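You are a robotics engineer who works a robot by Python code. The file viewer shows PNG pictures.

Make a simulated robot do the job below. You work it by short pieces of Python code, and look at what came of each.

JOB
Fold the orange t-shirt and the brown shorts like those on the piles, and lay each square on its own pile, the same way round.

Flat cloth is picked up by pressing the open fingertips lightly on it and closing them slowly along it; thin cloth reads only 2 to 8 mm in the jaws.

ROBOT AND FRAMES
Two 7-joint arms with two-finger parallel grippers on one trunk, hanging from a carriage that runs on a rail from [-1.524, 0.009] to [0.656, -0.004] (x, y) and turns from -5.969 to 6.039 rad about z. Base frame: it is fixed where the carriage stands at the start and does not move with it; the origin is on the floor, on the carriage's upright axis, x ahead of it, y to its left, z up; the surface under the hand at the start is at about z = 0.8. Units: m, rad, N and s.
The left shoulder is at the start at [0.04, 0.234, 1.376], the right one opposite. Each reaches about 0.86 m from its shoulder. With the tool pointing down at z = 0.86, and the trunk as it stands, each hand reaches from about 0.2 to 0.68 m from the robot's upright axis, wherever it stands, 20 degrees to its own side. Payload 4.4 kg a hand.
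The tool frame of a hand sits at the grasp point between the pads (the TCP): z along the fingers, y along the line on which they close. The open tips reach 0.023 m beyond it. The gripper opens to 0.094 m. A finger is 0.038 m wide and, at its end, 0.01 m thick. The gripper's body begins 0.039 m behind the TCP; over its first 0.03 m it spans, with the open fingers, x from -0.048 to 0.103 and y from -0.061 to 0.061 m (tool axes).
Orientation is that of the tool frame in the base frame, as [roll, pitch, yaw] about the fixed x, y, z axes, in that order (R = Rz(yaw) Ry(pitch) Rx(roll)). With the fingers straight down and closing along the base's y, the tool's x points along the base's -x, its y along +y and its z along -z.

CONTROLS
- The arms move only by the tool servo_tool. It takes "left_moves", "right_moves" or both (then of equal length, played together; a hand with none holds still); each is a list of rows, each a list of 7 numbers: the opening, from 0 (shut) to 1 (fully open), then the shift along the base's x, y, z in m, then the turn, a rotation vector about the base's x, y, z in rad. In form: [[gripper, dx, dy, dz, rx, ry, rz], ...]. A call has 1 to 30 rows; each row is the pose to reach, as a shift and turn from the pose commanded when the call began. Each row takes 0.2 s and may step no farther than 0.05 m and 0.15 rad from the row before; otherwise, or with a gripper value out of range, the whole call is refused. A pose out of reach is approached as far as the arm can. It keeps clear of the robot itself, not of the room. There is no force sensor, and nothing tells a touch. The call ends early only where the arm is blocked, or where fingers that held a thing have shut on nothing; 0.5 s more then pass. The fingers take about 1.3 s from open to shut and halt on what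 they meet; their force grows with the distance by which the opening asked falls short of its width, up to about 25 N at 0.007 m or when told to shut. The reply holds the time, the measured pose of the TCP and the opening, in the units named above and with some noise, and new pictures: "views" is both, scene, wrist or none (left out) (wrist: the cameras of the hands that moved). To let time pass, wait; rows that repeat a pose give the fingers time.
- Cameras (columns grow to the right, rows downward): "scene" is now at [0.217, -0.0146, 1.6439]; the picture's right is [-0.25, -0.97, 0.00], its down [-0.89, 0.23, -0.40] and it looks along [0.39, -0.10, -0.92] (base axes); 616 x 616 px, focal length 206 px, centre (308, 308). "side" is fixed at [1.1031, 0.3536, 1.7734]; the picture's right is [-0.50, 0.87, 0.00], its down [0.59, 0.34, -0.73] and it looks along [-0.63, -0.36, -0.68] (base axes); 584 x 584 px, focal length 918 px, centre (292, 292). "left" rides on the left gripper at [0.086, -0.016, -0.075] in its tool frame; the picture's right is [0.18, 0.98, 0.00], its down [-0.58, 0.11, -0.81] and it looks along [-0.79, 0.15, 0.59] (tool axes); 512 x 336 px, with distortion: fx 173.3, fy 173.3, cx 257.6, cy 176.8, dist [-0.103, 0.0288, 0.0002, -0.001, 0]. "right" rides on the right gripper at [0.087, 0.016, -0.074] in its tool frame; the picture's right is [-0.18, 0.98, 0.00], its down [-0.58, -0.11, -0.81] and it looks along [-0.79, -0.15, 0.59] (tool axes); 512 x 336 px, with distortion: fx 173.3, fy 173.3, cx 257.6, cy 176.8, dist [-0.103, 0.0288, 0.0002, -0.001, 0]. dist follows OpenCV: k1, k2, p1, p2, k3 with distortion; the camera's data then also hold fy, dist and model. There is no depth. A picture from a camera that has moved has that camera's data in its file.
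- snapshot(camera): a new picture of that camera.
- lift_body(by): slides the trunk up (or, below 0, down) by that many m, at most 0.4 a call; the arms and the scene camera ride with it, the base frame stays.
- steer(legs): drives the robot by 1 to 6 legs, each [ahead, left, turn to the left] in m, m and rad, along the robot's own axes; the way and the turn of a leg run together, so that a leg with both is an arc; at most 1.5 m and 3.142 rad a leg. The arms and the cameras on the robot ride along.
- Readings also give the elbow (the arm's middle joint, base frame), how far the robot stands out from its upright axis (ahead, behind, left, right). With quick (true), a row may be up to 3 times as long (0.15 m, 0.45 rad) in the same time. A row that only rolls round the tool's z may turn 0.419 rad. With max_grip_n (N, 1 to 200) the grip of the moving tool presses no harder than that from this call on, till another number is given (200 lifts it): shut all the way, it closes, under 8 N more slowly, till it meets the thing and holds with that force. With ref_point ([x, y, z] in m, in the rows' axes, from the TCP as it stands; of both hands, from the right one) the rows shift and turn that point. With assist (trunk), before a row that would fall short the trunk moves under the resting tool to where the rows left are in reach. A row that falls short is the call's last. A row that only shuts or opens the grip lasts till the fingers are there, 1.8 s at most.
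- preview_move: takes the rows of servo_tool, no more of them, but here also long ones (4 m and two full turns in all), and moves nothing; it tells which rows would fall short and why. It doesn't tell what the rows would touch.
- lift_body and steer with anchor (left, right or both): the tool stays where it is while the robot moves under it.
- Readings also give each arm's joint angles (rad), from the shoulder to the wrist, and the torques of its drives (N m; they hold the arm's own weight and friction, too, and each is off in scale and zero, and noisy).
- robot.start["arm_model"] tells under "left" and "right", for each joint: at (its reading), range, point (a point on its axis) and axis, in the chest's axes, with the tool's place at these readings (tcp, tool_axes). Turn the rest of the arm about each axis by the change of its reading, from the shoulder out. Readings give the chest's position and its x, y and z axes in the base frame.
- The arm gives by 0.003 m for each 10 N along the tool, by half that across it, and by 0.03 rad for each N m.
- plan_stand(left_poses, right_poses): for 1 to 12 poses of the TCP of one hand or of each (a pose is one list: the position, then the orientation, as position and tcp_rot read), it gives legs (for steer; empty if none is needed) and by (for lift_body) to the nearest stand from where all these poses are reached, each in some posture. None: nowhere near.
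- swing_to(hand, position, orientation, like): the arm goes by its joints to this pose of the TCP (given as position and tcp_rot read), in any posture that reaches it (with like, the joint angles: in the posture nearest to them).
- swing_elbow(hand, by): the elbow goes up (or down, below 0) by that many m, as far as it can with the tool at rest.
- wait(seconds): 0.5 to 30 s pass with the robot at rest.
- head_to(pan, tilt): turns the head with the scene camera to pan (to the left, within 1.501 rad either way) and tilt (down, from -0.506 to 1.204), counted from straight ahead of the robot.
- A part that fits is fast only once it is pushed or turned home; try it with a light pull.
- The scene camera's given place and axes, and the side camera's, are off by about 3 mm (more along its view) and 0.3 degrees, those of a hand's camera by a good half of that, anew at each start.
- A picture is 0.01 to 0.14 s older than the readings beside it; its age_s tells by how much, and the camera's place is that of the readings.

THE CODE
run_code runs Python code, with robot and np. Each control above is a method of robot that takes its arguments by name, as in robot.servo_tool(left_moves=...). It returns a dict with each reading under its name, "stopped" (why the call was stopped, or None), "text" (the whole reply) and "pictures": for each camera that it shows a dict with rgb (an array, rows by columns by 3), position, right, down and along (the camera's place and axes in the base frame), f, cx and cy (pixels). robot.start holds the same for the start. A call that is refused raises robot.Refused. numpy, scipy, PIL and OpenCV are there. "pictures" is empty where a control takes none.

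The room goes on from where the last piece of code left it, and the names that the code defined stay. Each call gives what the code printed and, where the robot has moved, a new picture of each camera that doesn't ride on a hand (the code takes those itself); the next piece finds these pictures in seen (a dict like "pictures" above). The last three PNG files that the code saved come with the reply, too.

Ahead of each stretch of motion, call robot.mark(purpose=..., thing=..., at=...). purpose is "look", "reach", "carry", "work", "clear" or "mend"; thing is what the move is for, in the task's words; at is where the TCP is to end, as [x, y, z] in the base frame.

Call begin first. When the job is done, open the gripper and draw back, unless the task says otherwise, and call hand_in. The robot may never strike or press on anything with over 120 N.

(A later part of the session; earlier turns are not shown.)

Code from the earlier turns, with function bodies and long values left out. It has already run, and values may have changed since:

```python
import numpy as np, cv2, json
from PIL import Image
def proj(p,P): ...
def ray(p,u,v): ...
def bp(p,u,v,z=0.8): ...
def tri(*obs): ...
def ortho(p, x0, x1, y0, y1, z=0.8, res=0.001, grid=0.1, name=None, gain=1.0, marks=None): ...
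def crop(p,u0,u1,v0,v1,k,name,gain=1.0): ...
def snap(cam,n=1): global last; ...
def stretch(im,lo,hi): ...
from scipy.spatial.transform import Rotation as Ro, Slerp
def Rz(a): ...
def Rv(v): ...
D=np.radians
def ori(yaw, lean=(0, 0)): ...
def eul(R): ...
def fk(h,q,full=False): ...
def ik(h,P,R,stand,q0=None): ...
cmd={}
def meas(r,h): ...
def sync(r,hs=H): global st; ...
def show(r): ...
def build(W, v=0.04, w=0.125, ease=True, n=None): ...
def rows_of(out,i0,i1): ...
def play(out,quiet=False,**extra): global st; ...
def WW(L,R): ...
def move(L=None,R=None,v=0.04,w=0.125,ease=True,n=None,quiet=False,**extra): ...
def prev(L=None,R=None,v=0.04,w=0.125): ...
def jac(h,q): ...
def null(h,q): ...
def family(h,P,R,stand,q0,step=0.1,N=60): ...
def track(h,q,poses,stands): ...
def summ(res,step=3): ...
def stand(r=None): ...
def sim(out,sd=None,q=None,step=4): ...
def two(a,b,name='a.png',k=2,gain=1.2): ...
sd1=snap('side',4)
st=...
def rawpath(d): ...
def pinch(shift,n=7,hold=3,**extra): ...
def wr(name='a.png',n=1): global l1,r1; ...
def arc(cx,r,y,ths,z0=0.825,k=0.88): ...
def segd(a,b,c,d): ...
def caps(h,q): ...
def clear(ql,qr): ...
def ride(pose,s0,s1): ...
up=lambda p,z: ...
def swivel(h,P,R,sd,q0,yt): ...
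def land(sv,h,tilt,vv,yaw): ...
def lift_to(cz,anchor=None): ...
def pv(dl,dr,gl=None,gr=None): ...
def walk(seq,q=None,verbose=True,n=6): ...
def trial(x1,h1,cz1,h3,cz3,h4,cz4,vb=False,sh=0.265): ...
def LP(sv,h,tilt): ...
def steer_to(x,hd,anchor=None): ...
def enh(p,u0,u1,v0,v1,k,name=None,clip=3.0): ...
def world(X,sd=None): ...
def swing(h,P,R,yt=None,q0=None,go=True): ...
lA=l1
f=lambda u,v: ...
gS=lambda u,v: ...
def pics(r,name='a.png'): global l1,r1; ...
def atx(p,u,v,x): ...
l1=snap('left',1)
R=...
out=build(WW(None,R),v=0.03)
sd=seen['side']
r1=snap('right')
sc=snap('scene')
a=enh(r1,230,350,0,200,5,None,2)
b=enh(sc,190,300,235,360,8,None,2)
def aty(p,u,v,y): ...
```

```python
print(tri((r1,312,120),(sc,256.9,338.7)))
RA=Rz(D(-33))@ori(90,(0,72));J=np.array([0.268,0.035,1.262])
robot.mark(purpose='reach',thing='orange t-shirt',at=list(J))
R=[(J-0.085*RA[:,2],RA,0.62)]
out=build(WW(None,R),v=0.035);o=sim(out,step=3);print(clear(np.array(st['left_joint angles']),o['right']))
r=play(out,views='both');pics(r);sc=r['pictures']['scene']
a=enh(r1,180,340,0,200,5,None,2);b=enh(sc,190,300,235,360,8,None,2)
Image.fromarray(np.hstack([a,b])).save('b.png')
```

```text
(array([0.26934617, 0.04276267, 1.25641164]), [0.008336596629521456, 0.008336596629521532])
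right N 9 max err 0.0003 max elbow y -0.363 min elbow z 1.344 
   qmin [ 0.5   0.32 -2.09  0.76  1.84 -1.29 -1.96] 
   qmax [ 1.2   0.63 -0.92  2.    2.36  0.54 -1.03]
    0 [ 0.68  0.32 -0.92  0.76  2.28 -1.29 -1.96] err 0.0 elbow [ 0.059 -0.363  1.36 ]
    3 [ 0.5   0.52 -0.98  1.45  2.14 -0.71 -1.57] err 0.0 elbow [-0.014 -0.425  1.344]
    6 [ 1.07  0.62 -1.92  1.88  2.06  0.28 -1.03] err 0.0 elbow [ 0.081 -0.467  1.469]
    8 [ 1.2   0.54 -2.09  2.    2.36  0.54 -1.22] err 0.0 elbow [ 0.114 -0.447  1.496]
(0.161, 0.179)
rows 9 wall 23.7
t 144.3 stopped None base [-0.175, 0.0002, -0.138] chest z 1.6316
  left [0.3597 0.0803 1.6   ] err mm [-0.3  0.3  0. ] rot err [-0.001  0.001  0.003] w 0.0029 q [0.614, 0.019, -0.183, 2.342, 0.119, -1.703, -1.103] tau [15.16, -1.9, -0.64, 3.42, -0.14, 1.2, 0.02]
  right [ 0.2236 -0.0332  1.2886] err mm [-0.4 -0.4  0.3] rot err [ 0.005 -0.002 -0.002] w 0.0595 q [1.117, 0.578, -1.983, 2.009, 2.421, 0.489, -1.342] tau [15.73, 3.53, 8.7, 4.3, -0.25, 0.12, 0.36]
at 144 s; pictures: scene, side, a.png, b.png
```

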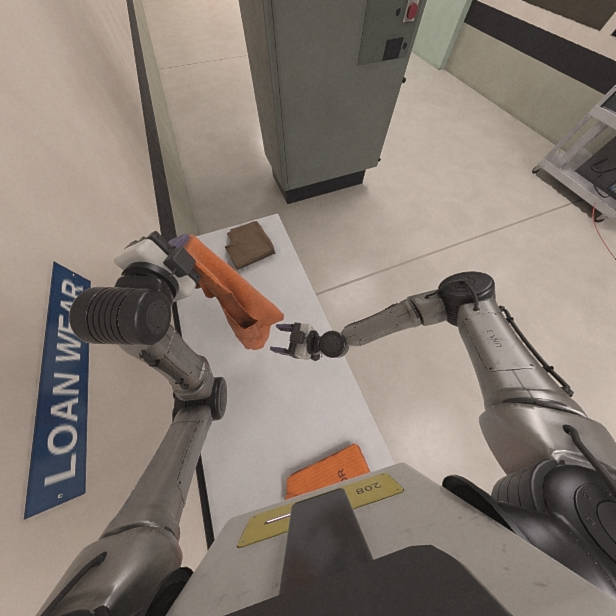

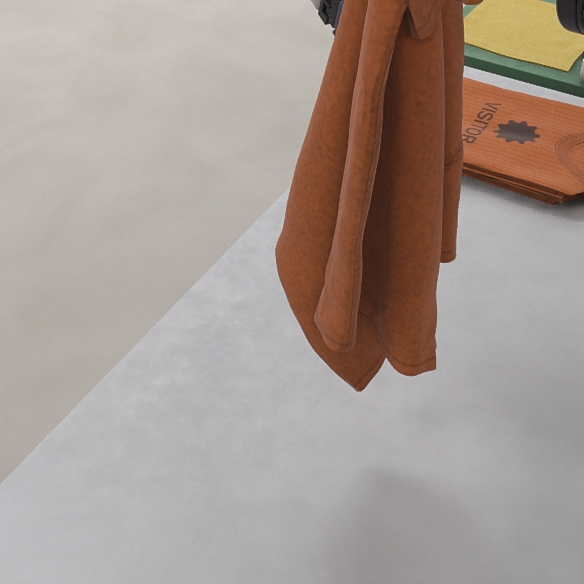

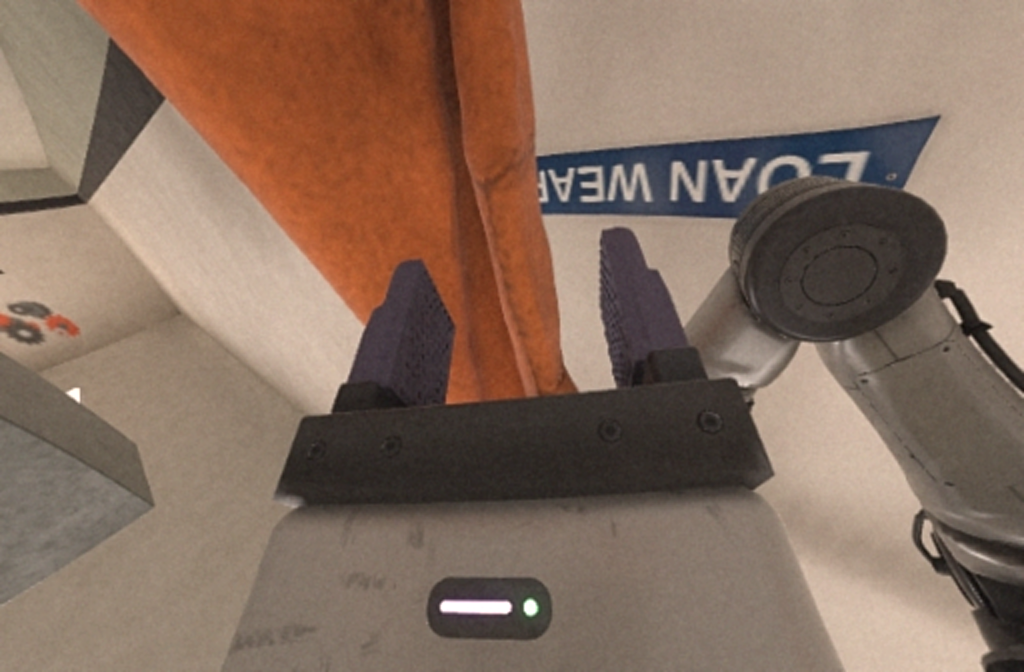

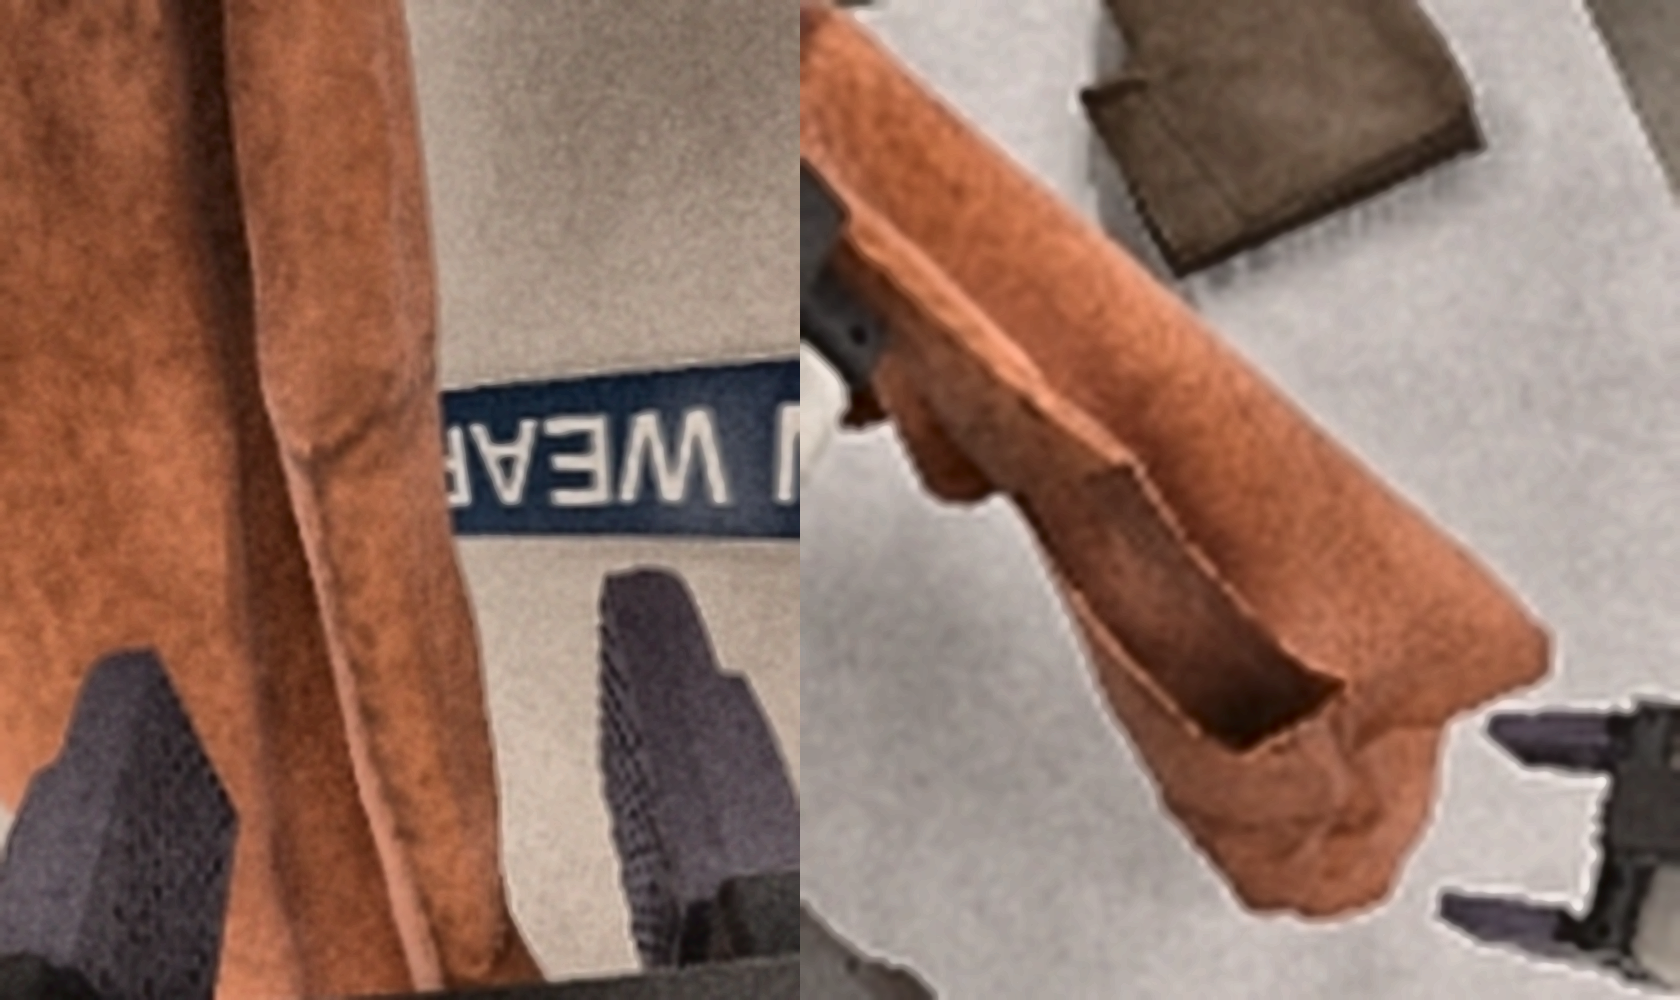

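```python
for uv in ((258,335),(257,338.5)): print(tri((r1,241.6,92),(sc,*uv)))
for y in (0.02,0.03,0.04,0.05): X=aty(r1,241.6,92,y);print(X.round(3),proj(sc,X).round(1), aty(r1,262,180,y-0.015).round(3))
```

```text
(array([0.27642306, 0.03168162, 1.25338607]), [0.005907605807732516, 0.005907605807732556])
(array([0.27117996, 0.03432725, 1.25235511]), [0.01160661474397587, 0.011606614743975953])
[0.274 0.02  1.253] [262.5 332.8] [0.257 0.005 1.339]
[0.283 0.03  1.255] [258.6 331.2] [0.266 0.015 1.349]
[0.292 0.04  1.257] [254.7 329.6] [0.275 0.025 1.359]
[0.301 0.05  1.259] [250.7 328. ] [0.284 0.035 1.369]
at 144 s; pictures: none, as the robot has not moved
```

```python
RA2=Rz(D(-25))@ori(90,(0,72));P=np.array([0.280,0.034,1.266]);Pc=cmd['right'][0];Pm=P-0.045*RA2[:,2]
sl=Slerp([0,1],Ro.from_matrix([cmd['right'][1],RA2]))
seq=[(Pc+(Pm-Pc)*0.4,sl(0.4).as_matrix(),0.62),(Pm,sl(1).as_matrix(),0.6),(Pm+(P-Pm)*0.5,RA2,0.58),(Pm+(P-Pm)*0.85,RA2,0.55)]+[(P,RA2,gv) for gv in (0.45,0.3,0.15,0,0,0,0)]
r=play(rawpath({'right':seq}),views='wrist');pics(r)
```

```text
rows 11 wall 34.8
t 148.4 stopped None base [-0.175, 0.0002, -0.138] chest z 1.6316
  left [0.3598 0.0803 1.6001] err mm [-0.2  0.3  0.1] rot err [-0.001  0.001  0.003] w 0.0029 q [0.614, 0.019, -0.183, 2.342, 0.119, -1.703, -1.103] tau [14.89, -1.86, -0.46, 3.06, -0.17, 1.28, 0.12]
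  right [0.2798 0.0336 1.2667] err mm [-0.2 -0.4  0.7] rot err [0.002 0.002 0.003] w 0.0027 q [1.072, 0.382, -1.866, 1.693, 2.314, 0.215, -1.225] tau [18.19, 1.42, 9.13, 4.0, 0.06, 0.28, 0.31]
at 148 s; pictures: scene, side, a.png
```

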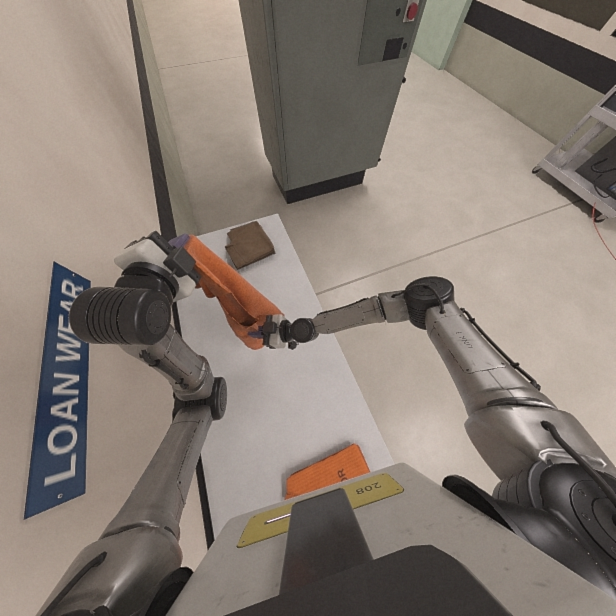

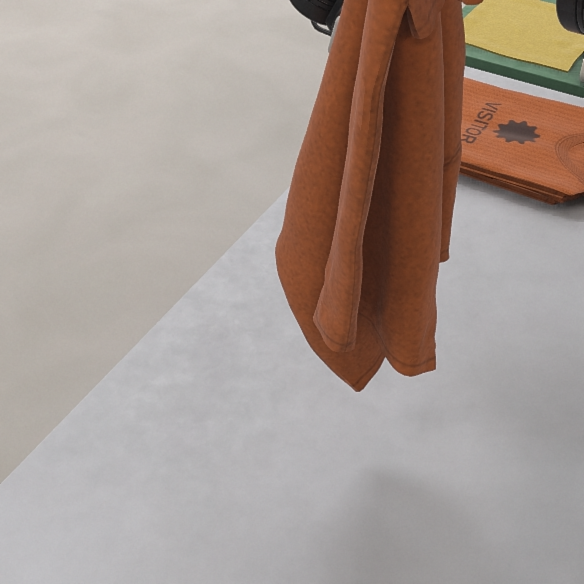

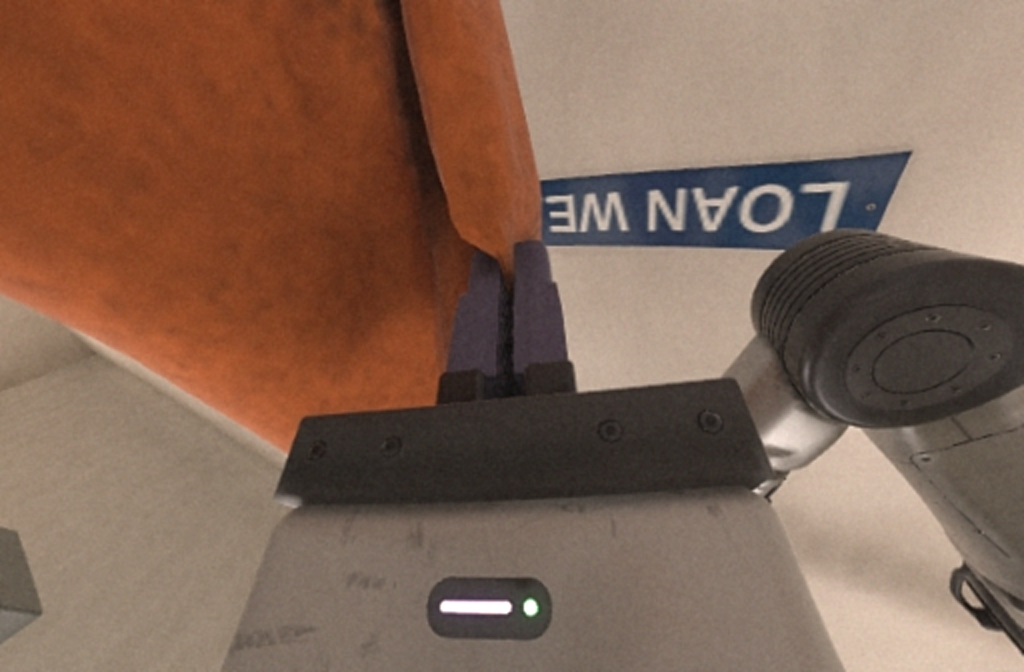

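```python
RL=ori(-90,(62,0));RR_=ori(90,(62,0))
L=[([0.355,0.14,1.59],ori(-90,(65,-18))),([0.35,0.20,1.575],ori(-90,(63,-8))),([0.35,0.225,1.57],RL)]
R=[([0.29,-0.04,1.33],ori(80,(25,50))),([0.32,-0.10,1.45],ori(88,(48,25))),([0.35,-0.125,1.57],RR_)]
out=build(WW(L,R),v=0.035);o=sim(out,step=2);prev(L,R)
print(np.linalg.norm(out['left'][0]-out['right'][0],axis=1).round(3))
```

```text
left N 14 max err 0.0003 max elbow y 0.316 min elbow z 1.338 
   qmin [ 0.54  0.04 -0.17  2.35  0.14 -1.87 -1.27] 
   qmax [ 0.61  0.33 -0.01  2.42  0.21 -1.71 -1.12]
    0 [ 0.61  0.04 -0.17  2.35  0.14 -1.71 -1.12] err 0.0 elbow [0.136 0.203 1.343]
    2 [ 0.6   0.1  -0.11  2.38  0.17 -1.76 -1.15] err 0.0 elbow [0.135 0.23  1.341]
    4 [ 0.58  0.16 -0.06  2.4   0.2  -1.79 -1.18] err 0.0 elbow [0.132 0.253 1.339]
    6 [ 0.56  0.21 -0.03  2.41  0.21 -1.82 -1.21] err 0.0 elbow [0.127 0.273 1.338]
    8 [ 0.55  0.25 -0.02  2.42  0.21 -1.84 -1.23] err 0.0 elbow [0.124 0.29  1.339]
    10 [ 0.54  0.29 -0.02  2.42  0.18 -1.85 -1.25] err 0.0 elbow [0.122 0.304 1.341]
    12 [ 0.54  0.32 -0.03  2.42  0.16 -1.87 -1.27] err 0.0 elbow [0.121 0.314 1.343]
    13 [ 0.54  0.33 -0.03  2.42  0.15 -1.87 -1.27] err 0.0 elbow [0.121 0.316 1.344]
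right N 14 max err 0.1548 max elbow y -0.362 min elbow z 1.48 
   qmin [ 1.17  0.25 -2.54  1.73  2.37  0.24 -2.13] 
   qmax [ 2.14  0.49 -1.95  2.16  2.83  0.91 -1.25]
    0 [ 1.17  0.39 -1.95  1.73  2.37  0.24 -1.25] err 0.0 elbow [ 0.137 -0.396  1.48 ]
    2 [ 1.51  0.39 -2.23  1.86  2.57  0.3  -1.33] err 0.0 elbow [ 0.166 -0.404  1.589]
    4 [ 1.8   0.31 -2.45  1.99  2.74  0.42 -1.39] err 0.0 elbow [ 0.175 -0.38   1.692]
    6 [ 1.96  0.29 -2.54  2.06  2.83  0.55 -1.52] err 0.02 elbow [ 0.164 -0.373  1.746]
    8 [ 2.02  0.36 -2.54  2.1   2.83  0.64 -1.71] err 0.061 elbow [ 0.145 -0.398  1.764]
    10 [ 2.08  0.43 -2.54  2.13  2.83  0.75 -1.9 ] err 0.11 elbow [ 0.126 -0.421  1.778]
    12 [ 2.13  0.48 -2.54  2.15  2.83  0.88 -2.09] err 0.148 elbow [ 0.11  -0.436  1.789]
    13 [ 2.14  0.49 -2.54  2.16  2.83  0.91 -2.13] err 0.155 elbow [ 0.107 -0.438  1.791]
N 14 right hand would fall short: row 7, 8, 9, 10, 11, 12, 13, 14 (row 7: joint 3, 5 at its end (1 is at the shoulder); short by 0.009 m and 0.052 rad; another posture of the arm reaches the last pose; with assist the robot looks for a place from which the rows are in reach)
[0.34  0.332 0.326 0.322 0.32  0.32  0.321 0.323 0.326 0.33  0.335 0.342
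 0.347 0.35 ]
at 149 s; pictures: scene, side
```

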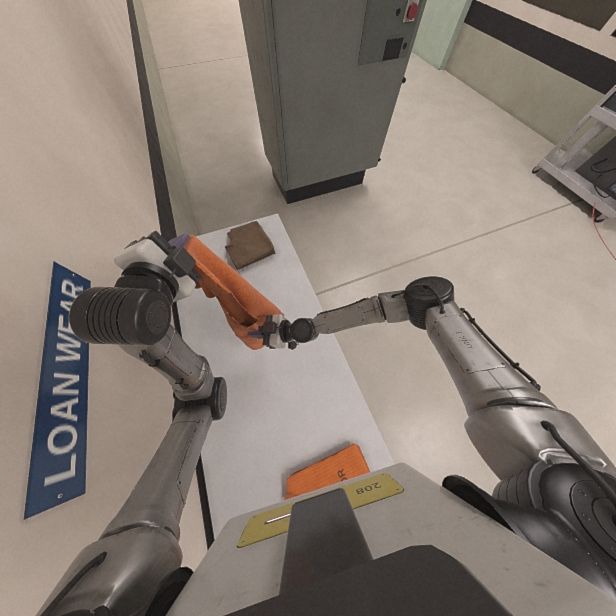

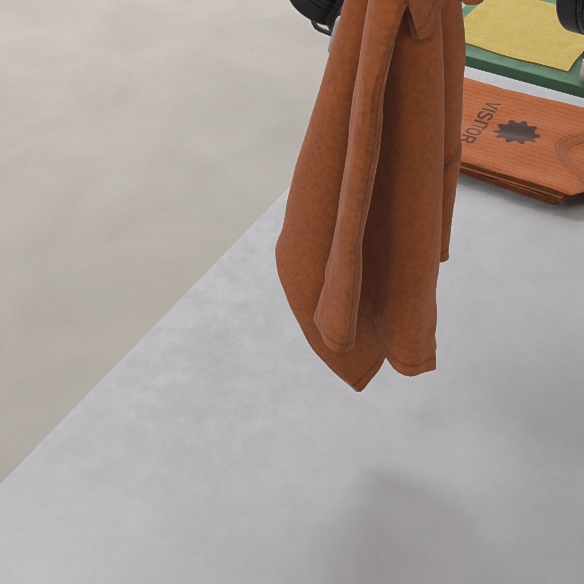

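```python
Pt=np.array([0.32,-0.15,1.40]);Rt=ori(88,(45,25))
qa=np.array(st['right_joint angles'])
for q0 in ([0.6,0.6,-0.7,2.0,0.9,-0.9,0.7],[0.4,0.4,-0.4,2.0,0.8,-1.0,0.7]):
    q,e,el=ik('right',Pt,Rt,stand(),q0);print(q.round(2),e,el.round(2))
    for a in np.linspace(0,1,7):
        p,r_=fk('right',qa+(q-qa)*a);W_=world(p);Rw=Rz(stand()[1])@r_
        print('  ',W_.round(3),round(np.linalg.norm(W_-cmd['left'][0]),3),Rw[:,2].round(2),Rw[:,0].round(2))
qS=q
L=[([0.35,0.17,1.585],ori(-90,(65,-12))),([0.35,0.225,1.57],RL)]
R=[([0.34,-0.14,1.49],ori(90,(55,12))),([0.35,-0.125,1.57],RR_)]
walk([(cmd['left'],(Pt,Rt),stand(),'')]+[(a,b,stand(),'x') for a,b in zip(L,R)],{'left':np.array(st['left_joint angles']),'right':qS},n=4);
```

```text
[ 0.91  0.71 -1.18  2.12  0.55 -1.03 -0.3 ] 1.2009402749366507e-05 [ 0.05 -0.49  1.46]
   [0.279 0.032 1.267] 0.346 [ 0.4   0.86 -0.31] [-0.13 -0.28 -0.95]
   [0.258 0.034 1.302] 0.318 [ 0.25  0.93 -0.27] [-0.01 -0.27 -0.96]
   [0.244 0.022 1.325] 0.304 [ 0.15  0.94 -0.32] [ 0.11 -0.33 -0.94]
   [ 0.245 -0.003  1.337] 0.299 [ 0.14  0.89 -0.43] [ 0.22 -0.46 -0.86]
   [ 0.261 -0.039  1.347] 0.297 [ 0.25  0.79 -0.56] [ 0.29 -0.62 -0.73]
   [ 0.289 -0.088  1.366] 0.297 [ 0.45  0.62 -0.64] [ 0.27 -0.78 -0.56]
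   [ 0.32 -0.15  1.4 ] 0.307 [ 0.68  0.38 -0.62] [ 0.14 -0.9  -0.4 ]
[ 0.77  0.65 -1.    2.12  0.56 -1.11 -0.43] 4.719173635139625e-05 [ 0.03 -0.47  1.42]
   [0.279 0.032 1.267] 0.346 [ 0.4   0.86 -0.31] [-0.13 -0.28 -0.95]
   [0.255 0.042 1.307] 0.314 [ 0.24  0.94 -0.25] [-0.   -0.25 -0.97]
   [0.241 0.034 1.332] 0.297 [ 0.14  0.95 -0.28] [ 0.13 -0.3  -0.94]
   [0.242 0.011 1.346] 0.288 [ 0.14  0.91 -0.39] [ 0.26 -0.41 -0.87]
   [ 0.26  -0.026  1.356] 0.284 [ 0.25  0.81 -0.52] [ 0.34 -0.58 -0.74]
   [ 0.29  -0.079  1.371] 0.288 [ 0.45  0.64 -0.62] [ 0.3  -0.76 -0.57]
   [ 0.32 -0.15  1.4 ] 0.307 [ 0.68  0.38 -0.62] [ 0.14 -0.9  -0.4 ]
x err 0.0 elbow y 0.27 clear [0.211 0.183] q6 1.81 q2 0.06 
     L [ 0.57  0.2  -0.06  2.42  0.17 -1.81 -1.2 ] [0.13 0.27 1.34] R [ 0.97  0.55 -1.03  2.17  0.41 -1.42 -0.43] [ 0.09 -0.45  1.45]
x err 0.0 elbow y 0.31 clear [0.223 0.196] q6 1.87 q2 0.23 
     L [ 0.54  0.32 -0.03  2.42  0.15 -1.87 -1.27] [0.12 0.31 1.34] R [ 1.16  0.43 -1.07  2.15  0.33 -1.68 -0.47] [ 0.14 -0.41  1.51]
at 149 s; pictures: none, as the robot has not moved
```

```python
robot.mark(purpose='work',thing='orange t-shirt',at=[0.40,-0.125,1.57])
swing('right',Pt,Rt,q0=qS)
RL=ori(-90,(68,0));RR_=ori(90,(68,0))
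L=[([0.385,0.17,1.585],ori(-90,(68,-12))),([0.40,0.225,1.57],RL)]
R=[([0.37,-0.14,1.49],ori(90,(58,12))),([0.40,-0.125,1.57],RR_)]
out=build(WW(L,R),v=0.035);o=sim(out,step=0)
r=play(out,views='wrist');pics(r);print(r['left_elbow'])
```

```text
swing right q [ 0.77  0.65 -1.    2.12  0.56 -1.11 -0.43] err 0.0 elbow [ 0.03 -0.47  1.42] min z 1.267 max elbow y -0.391 max hand y 0.041 clear [0.099 0.179]
Traceback (most recent call last):
  File "code59", line 3, in <module>
    swing('right',Pt,Rt,q0=qS)
    ~~~~~^^^^^^^^^^^^^^^^^^^^^
  File "code38", line 16, in swing
    r=robot.swing_to(hand=h,position=[float(a) for a in P],orientation=eul(R),like=[float(a) for a in q]);sync(r,[h]);show(r);print('elbows',r['left_elbow'],r['right_elbow'])
Refused: it found no way there; nothing moved
at 149 s; pictures: scene, side
```

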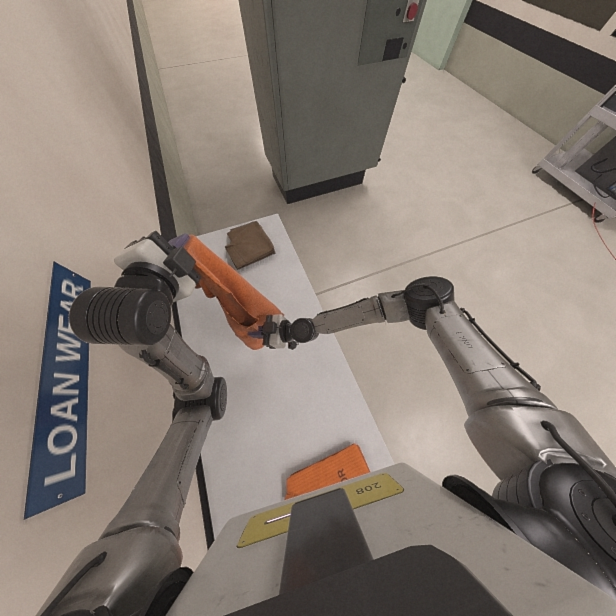

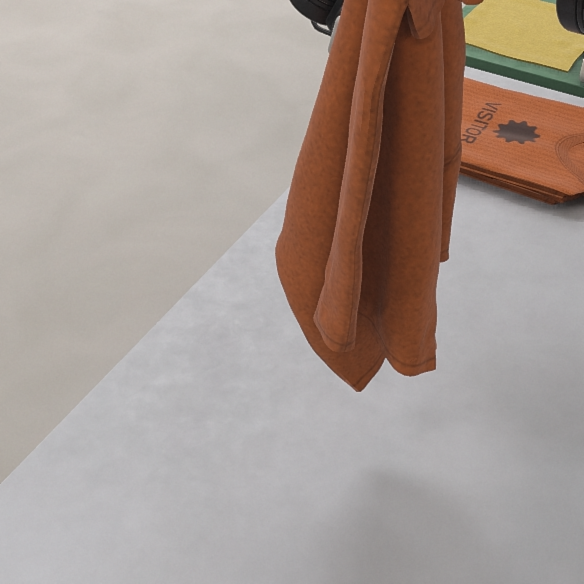

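```python
qa=np.array(st['right_joint angles']);sd0=stand()
p0,r0=fk('right',qa);off=cmd['right'][0]-world(p0)
best=None
for Pm,Rm in ((np.array([0.32,-0.03,1.29]),ori(90,(0,85))),(np.array([0.33,-0.04,1.31]),ori(90,(5,80))),(np.array([0.34,-0.04,1.30]),ori(90,(0,70)))):
    L=[(cmd['left'][0],cmd['left'][1]),([0.375,0.12,1.595],ori(-90,(67,-20))),([0.39,0.18,1.585],ori(-90,(68,-10))),([0.40,0.225,1.57],ori(-90,(68,0)))]
    R=[(Pm,Rm),([0.37,-0.10,1.39],ori(90,(25,52))),([0.39,-0.125,1.49],ori(90,(50,22))),([0.40,-0.125,1.57],ori(90,(68,0)))]
    out=build(WW(L,R),v=0.035,w=0.11);res=track('right',qa,list(zip(out['right'][0],out['right'][1].as_matrix())),[sd0]*60);summ(res,2)
    print(np.linalg.norm(out['left'][0]-out['right'][0],axis=1).max(),robot.preview_move(**rows_of(out,0,len(res)))['text'])
```

```text
0 [ 0.99  0.41 -1.75  1.66  2.22  0.09 -1.21] err 0.0 elbow [ 0.108 -0.398  1.433]
    2 [ 0.71  0.41 -1.27  1.53  2.18 -0.46 -1.44] err 0.0 elbow [ 0.051 -0.393  1.369]
    4 [ 0.7   0.37 -1.12  1.36  2.33 -0.84 -1.64] err 0.0 elbow [ 0.056 -0.379  1.365]
    6 [ 0.8   0.46 -1.18  1.46  2.21 -0.73 -1.53] err 0.0 elbow [ 0.068 -0.412  1.396]
    8 [ 0.96  0.56 -1.32  1.59  2.01 -0.57 -1.3 ] err 0.0 elbow [ 0.084 -0.446  1.447]
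    10 [ 1.19  0.62 -1.52  1.7   1.71 -0.45 -0.94] err 0.0 elbow [ 0.103 -0.47   1.513]
    12 [ 1.34  0.65 -1.62  1.8   1.24 -0.47 -0.47] err 0.0 elbow [ 0.111 -0.479  1.558]
    14 [ 1.38  0.65 -1.58  1.88  0.91 -0.67 -0.22] err 0.0 elbow [ 0.112 -0.481  1.57 ]
    16 [ 1.42  0.63 -1.55  1.95  0.71 -0.88 -0.12] err 0.0 elbow [ 0.12  -0.475  1.585]
    18 [ 1.48  0.59 -1.56  1.98  0.57 -1.08 -0.06] err 0.0 elbow [ 0.132 -0.462  1.603]
    20 [ 1.55  0.53 -1.58  2.    0.45 -1.27 -0.05] err 0.0 elbow [ 0.145 -0.446  1.625]
    22 [ 1.59  0.5  -1.6   2.    0.4  -1.37 -0.06] err 0.0 elbow [ 0.151 -0.437  1.638]
0.35 every row is in reach
    0 [ 1.01  0.41 -1.76  1.67  2.23  0.09 -1.21] err 0.0 elbow [ 0.111 -0.4    1.439]
    2 [ 0.78  0.45 -1.3   1.55  2.19 -0.46 -1.43] err 0.0 elbow [ 0.064 -0.407  1.388]
    4 [ 0.81  0.46 -1.2   1.46  2.26 -0.71 -1.55] err 0.0 elbow [ 0.072 -0.411  1.4  ]
    6 [ 0.98  0.56 -1.34  1.58  2.07 -0.56 -1.34] err 0.0 elbow [ 0.087 -0.446  1.451]
    8 [ 1.22  0.62 -1.56  1.69  1.79 -0.42 -0.99] err 0.0 elbow [ 0.106 -0.47   1.519]
    10 [ 1.41  0.64 -1.72  1.79  1.27 -0.4  -0.44] err 0.0 elbow [ 0.116 -0.477  1.576]
    12 [ 1.43  0.65 -1.65  1.88  0.91 -0.62 -0.18] err 0.0 elbow [ 0.115 -0.481  1.584]
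    14 [ 1.47  0.63 -1.62  1.94  0.71 -0.84 -0.07] err 0.0 elbow [ 0.121 -0.476  1.599]
    16 [ 1.53  0.59 -1.62  1.98  0.57 -1.05 -0.02] err 0.0 elbow [ 0.133 -0.463  1.618]
    18 [ 1.6   0.53 -1.64  2.    0.46 -1.25 -0.01] err 0.0 elbow [ 0.145 -0.446  1.64 ]
    20 [ 1.64  0.5  -1.66  2.    0.41 -1.35 -0.01] err 0.0 elbow [ 0.151 -0.436  1.653]
0.35 every row is in reach
    0 [ 1.04  0.4  -1.8   1.66  2.26  0.09 -1.21] err 0.0 elbow [ 0.118 -0.397  1.446]
    2 [ 0.92  0.44 -1.49  1.52  2.22 -0.4  -1.34] err 0.0 elbow [ 0.094 -0.408  1.422]
    4 [ 0.97  0.44 -1.41  1.4   2.29 -0.72 -1.46] err 0.0 elbow [ 0.104 -0.409  1.437]
    6 [ 1.11  0.54 -1.51  1.55  2.12 -0.54 -1.29] err 0.0 elbow [ 0.109 -0.445  1.484]
    8 [ 1.35  0.61 -1.73  1.7   1.86 -0.34 -0.98] err 0.0 elbow [ 0.119 -0.469  1.555]
    10 [ 1.56  0.61 -1.92  1.8   1.18 -0.29 -0.26] err 0.0 elbow [ 0.126 -0.471  1.618]
    12 [ 1.54  0.64 -1.78  1.89  0.86 -0.56 -0.06] err 0.0 elbow [ 0.121 -0.478  1.615]
    14 [ 1.58  0.62 -1.75  1.95  0.69 -0.79  0.03] err 0.0 elbow [ 0.125 -0.473  1.629]
    16 [ 1.64  0.58 -1.74  1.99  0.57 -1.01  0.08] err 0.0 elbow [ 0.135 -0.459  1.648]
    18 [ 1.7   0.52 -1.76  2.    0.48 -1.21  0.09] err 0.0 elbow [ 0.145 -0.442  1.671]
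    20 [ 1.74  0.49 -1.77  2.    0.44 -1.31  0.08] err 0.0 elbow [ 0.15  -0.432  1.684]
0.35 every row is in reach
at 149 s; pictures: scene, side
```

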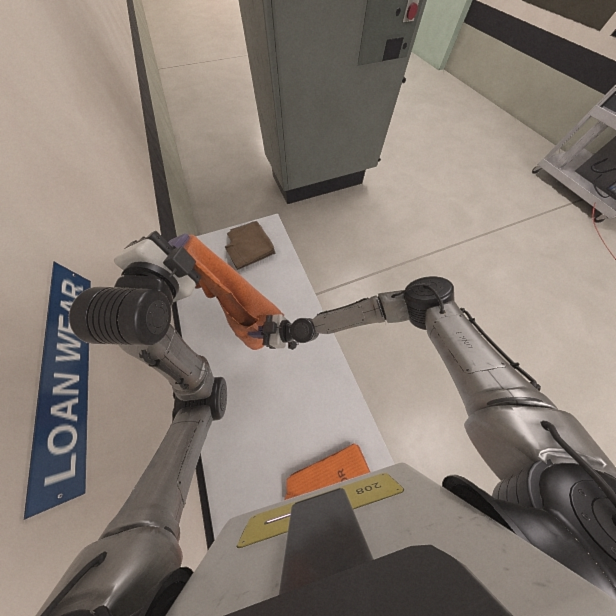

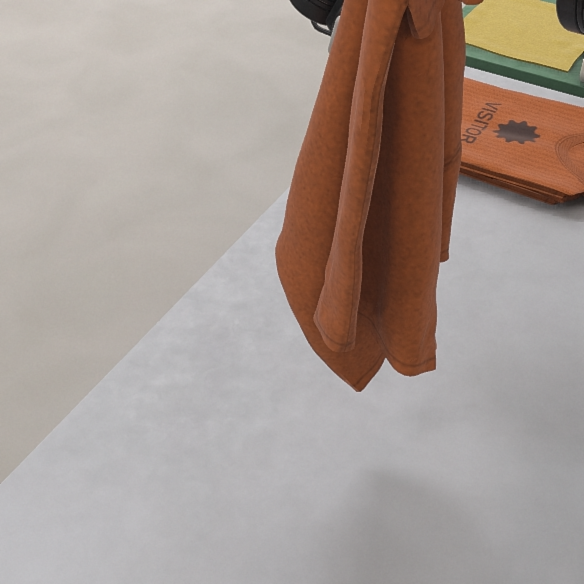

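```python
L=[(cmd['left'][0]+[0,0.01,0],cmd['left'][1]),([0.375,0.12,1.595],ori(-90,(67,-20))),([0.39,0.18,1.585],ori(-90,(68,-10))),([0.40,0.225,1.57],RL)]
R=[([0.315,-0.04,1.30],ori(90,(0,85))),([0.365,-0.10,1.39],ori(90,(25,52))),([0.39,-0.125,1.49],ori(90,(50,22))),([0.40,-0.125,1.57],RR_)]
out=build(WW(L,R),v=0.035,w=0.11);sim(out,step=0);print(np.linalg.norm(out['left'][0]-out['right'][0],axis=1).max())
t=robot.preview_move(**rows_of(out,0,len(out['left'][0])))['text'];print(t);assert t.startswith('every')
r=play(out,views='wrist');pics(r);print(r['left_elbow'])
```

```text
left N 23 max err 0.0003 max elbow y 0.31 min elbow z 1.343 
   qmin [ 0.58  0.02 -0.18  2.25  0.13 -1.76 -1.29] 
   qmax [ 0.61  0.32 -0.04  2.35  0.16 -1.67 -1.11]
right N 23 max err 0.0003 max elbow y -0.394 min elbow z 1.369 
   qmin [ 0.7   0.41 -1.76  1.42  0.54 -1.36 -1.62] 
   qmax [ 1.63  0.65 -1.13  1.98  2.33  0.09 -0.08]
0.35
every row is in reach
rows 23 wall 99.3
t 154.1 stopped None base [-0.175, 0.0002, -0.138] chest z 1.6322
  left [0.3999 0.2255 1.5702] err mm [-0.1  0.5  0.2] rot err [ 0.    -0.003  0.005] w 0.0029 q [0.593, 0.318, -0.047, 2.257, 0.134, -1.758, -1.288] tau [14.31, 5.16, 0.78, 3.83, -0.25, 0.85, 0.03]
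  right [ 0.3996 -0.1253  1.5711] err mm [-0.4 -0.3  1.1] rot err [ 0.002 -0.001 -0.   ] w 0.0027 q [1.644, 0.503, -1.613, 1.983, 0.548, -1.353, -0.077] tau [21.43, 2.55, 10.32, -0.16, -0.75, -0.02, 0.32]
[0.136, 0.311, 1.354]
at 154 s; pictures: scene, side, a.png
```

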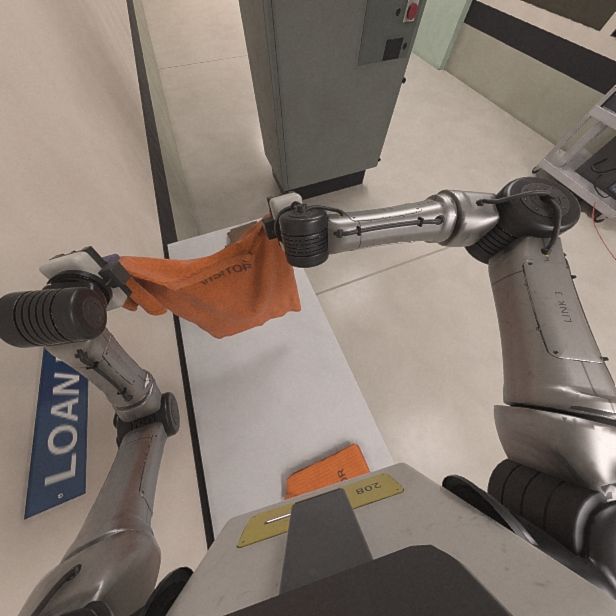

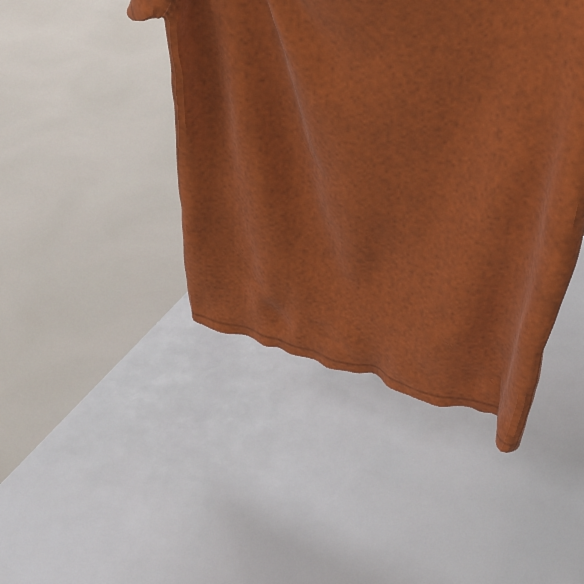

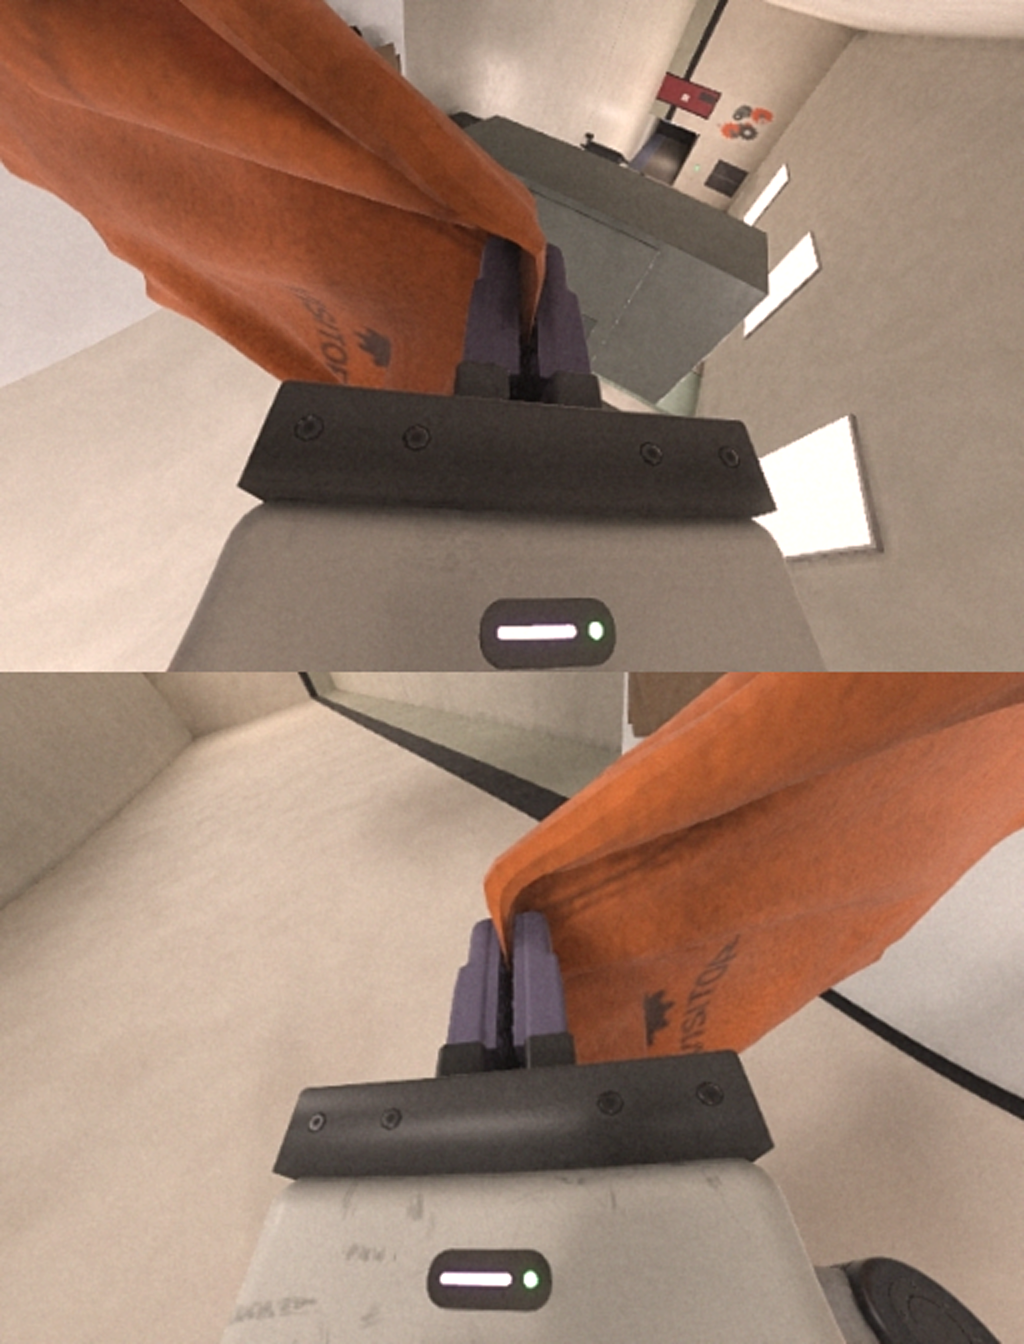

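```python
sd=seen['side'];sc=seen['scene']
enh(sc,90,330,180,350,5,'a.png',2)
print(tri((sd,193,320),(sc,301,310)),tri((sd,505,452),(sc,219,337)))
for x in (0.38,0.42,0.46): print(atx(sd,193,320,x).round(3),atx(sd,505,452,x).round(3),atx(sd,495,413,x).round(3),atx(sd,165,18,x).round(3))
# t-shirt pile from the side camera and the earlier left-hand picture
a=ortho(sd1,-0.56,-0.16,-0.22,0.26,z=0.83,res=0.0007,grid=0.05,gain=1.2);b=ortho(lA,-0.56,-0.16,-0.22,0.26,z=0.83,res=0.0007,grid=0.05,gain=1.2)
Image.fromarray(np.hstack([a,b])).save('b.png')
```

```text
(array([ 0.43503961, -0.17179448,  0.93200355]), [0.006875527890375086, 0.006875527890375065]) (array([0.44452315, 0.24794964, 0.94441498]), [0.00021117996618584875, 0.0002111799661857652])
[ 0.38  -0.224  0.861] [0.38  0.237 0.863] [0.38  0.215 0.924] [ 0.38  -0.219  1.317]
[ 0.42  -0.192  0.912] [0.42  0.244 0.913] [0.42  0.222 0.971] [ 0.42  -0.188  1.343]
[ 0.46  -0.16   0.962] [0.46  0.25  0.964] [0.46  0.23  1.018] [ 0.46  -0.156  1.368]
at 154 s; pictures: a.png, b.png
```

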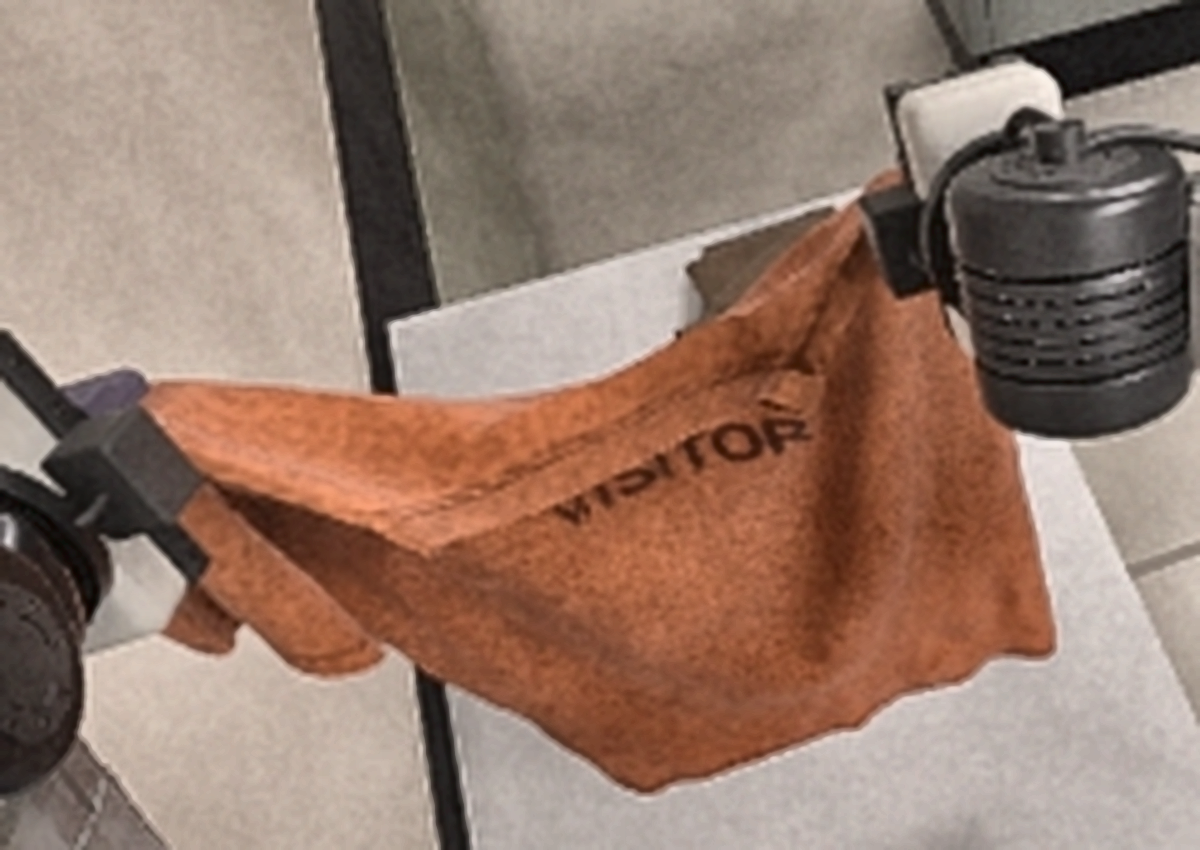

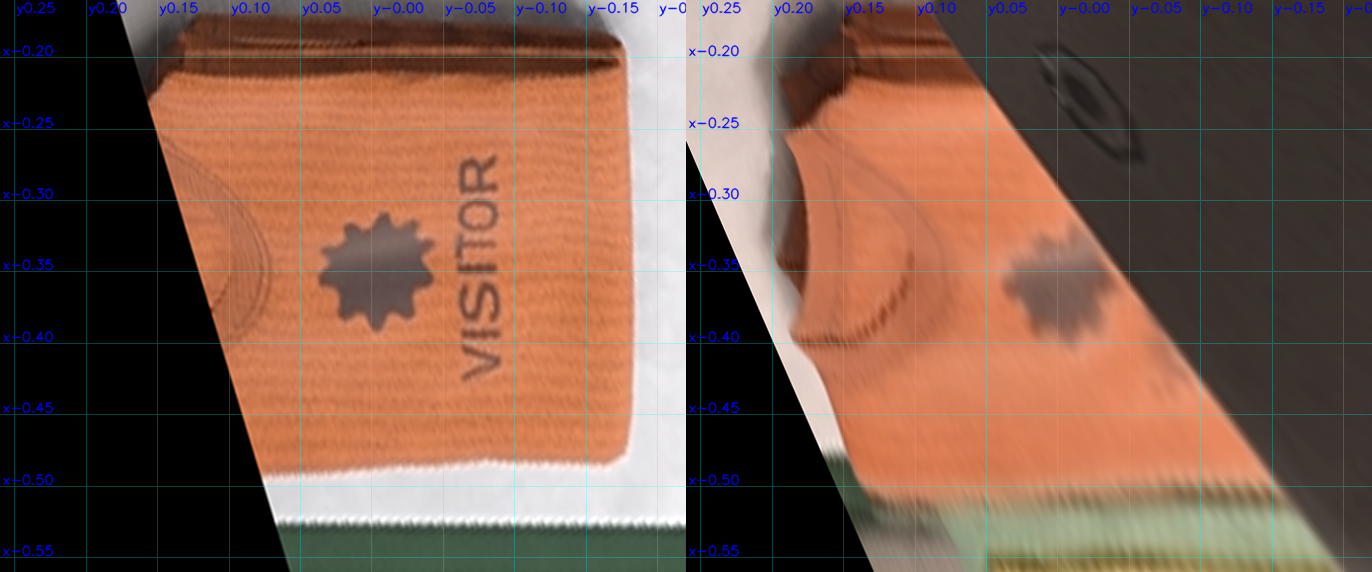

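```python
yc=0.05
def SH(x,z,lean,half=0.19): return (np.array([x,yc+half,z]),ori(-90,(lean,0))),(np.array([x,yc-half,z]),ori(90,(lean,0)))
s0=stand();s1=(0.08,s0[1],s0[2]);s2=(-0.28,s0[1],s0[2]);s3=(-0.28,s0[1],1.47)
a=(ride(cmd['left'],s0,s1),ride(cmd['right'],s0,s1))
q,w=walk([(*a,s1,''),(*SH(0.66,1.46,65),s1,'touch'),(*SH(0.53,1.31,58),s1,'a'),(*SH(0.39,1.14,50),s1,'b')],n=3)
b=SH(0.39,1.14,50);b=(ride(b[0],s1,s3),ride(b[1],s1,s3))
q,w=walk([(*b,s3,''),(*SH(-0.04,0.9,48),s3,'c'),(*SH(-0.03,0.831,45),s3,'end'),(*SH(-0.09,0.88,45),s3,'out')],q,n=3)
```

```text
touch err 0.0 elbow y 0.32 clear [0.24  0.216] q6 1.63 q2 0.32 
     L [ 0.28  0.32 -0.01  2.2   0.08 -1.36 -1.29] [0.3  0.32 1.3 ] R [ 1.45  0.52 -1.73  1.94  0.23 -1.26  0.04] [ 0.4  -0.44  1.59]
a err 0.0 elbow y 0.33 clear [0.26  0.167] q6 1.43 q2 0.26 
     L [-0.26  0.26  0.01  2.33 -0.03 -1.08 -1.24] [0.1  0.33 1.27] R [ 1.18  0.56 -1.91  2.12 -0.05 -1.43  0.21] [ 0.36 -0.45  1.49]
b err 0.0 elbow y 0.33 clear [0.26  0.164] q6 1.47 q2 0.13 
     L [-0.67  0.13 -0.01  2.1  -0.2  -0.59 -1.18] [-0.05  0.3   1.32] R [ 0.83  0.52 -2.11  1.98 -0.34 -1.46  0.4 ] [ 0.3  -0.43  1.39]
c err 0.0 elbow y 0.3 clear [0.26  0.157] q6 1.45 q2 0.04 
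     L [-0.76  0.04  0.02  1.88 -0.28 -0.31 -1.16] [-0.44  0.28  1.18] R [ 0.65  0.47 -2.18  1.8  -0.47 -1.43  0.52] [-0.1  -0.41  1.18]
end err 0.0 elbow y 0.27 clear [0.26  0.157] q6 1.38 q2 0.03 
     L [-0.63  0.03  0.03  1.62 -0.3  -0.23 -1.16] [-0.4   0.27  1.15] R [ 0.6   0.39 -2.17  1.53 -0.45 -1.26  0.61] [-0.11 -0.38  1.16]
out err 0.0 elbow y 0.27 clear [0.26  0.151] q6 1.46 q2 0.01 
     L [-0.83  0.01  0.03  1.84 -0.3  -0.24 -1.16] [-0.46  0.27  1.2 ] R [ 0.57  0.46 -2.21  1.78 -0.5  -1.46  0.55] [-0.12 -0.4   1.17]
at 154 s; pictures: none, as the robot has not moved
```

```python
robot.mark(purpose='carry',thing='orange t-shirt',at=[0.01,-0.14,0.831])
steer_to(0.0,-6)
wp=[SH(0.73,1.50,68,0.186)]
out=build(WW([w[0] for w in wp],[w[1] for w in wp]),v=0.025);sim(out,step=0)
r=play(out,views='both');pics(r);print(r['left_elbow'])
enh(r['pictures']['scene'],110,350,130,330,5,'b.png',2)
```

```text
t 155.7 stopped None base [-0.003, 0.0018, -0.106] chest z 1.6322
  left [0.5645 0.2441 1.5703] err mm [0. 0. 0.] rot err [0. 0. 0.] w 0.0029 q [0.597, 0.318, -0.047, 2.255, 0.138, -1.766, -1.29] tau [15.34, 5.26, 0.67, 3.77, -0.23, 0.92, 0.08]
  right [ 0.5762 -0.1064  1.5711] err mm [0. 0. 0.] rot err [0. 0. 0.] w 0.0027 q [1.642, 0.503, -1.614, 1.983, 0.546, -1.351, -0.077] tau [21.09, 2.27, 10.52, -0.25, -0.63, -0.02, 0.27]
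elbows [0.299, 0.321, 1.355] [0.339, -0.424, 1.656]
left N 9 max err 0.0 max elbow y 0.319 min elbow z 1.353 
   qmin [ 0.59  0.27 -0.11  1.65  0.09 -1.72 -1.34] 
   qmax [ 0.68  0.32 -0.05  2.22  0.13 -1.13 -1.29]
right N 9 max err 0.0 max elbow y -0.375 min elbow z 1.604 
   qmin [ 1.5   0.35 -1.67  1.38  0.34 -1.32 -0.13] 
   qmax [ 1.63  0.49 -1.62  1.95  0.53 -0.93 -0.08]
rows 9 wall 50.8
t 158.1 stopped None base [0.002, 0.0021, -0.102] chest z 1.632
  left [0.7306 0.2359 1.5002] err mm [ 0.6 -0.1  0.2] rot err [-0.005  0.003  0.002] w 0.0029 q [0.679, 0.271, -0.12, 1.649, 0.091, -1.134, -1.33] tau [18.68, 4.77, 1.49, 7.15, -0.34, 0.92, 0.07]
  right [ 0.7304 -0.1359  1.4998] err mm [ 0.4  0.1 -0.2] rot err [-0.003  0.003  0.002] w 0.0027 q [1.499, 0.36, -1.662, 1.388, 0.346, -0.932, -0.138] tau [25.57, 2.63, 10.3, 0.69, -0.6, -0.01, 0.29]
[0.323, 0.299, 1.37]
at 158 s; pictures: scene, side, a.png, b.png
```

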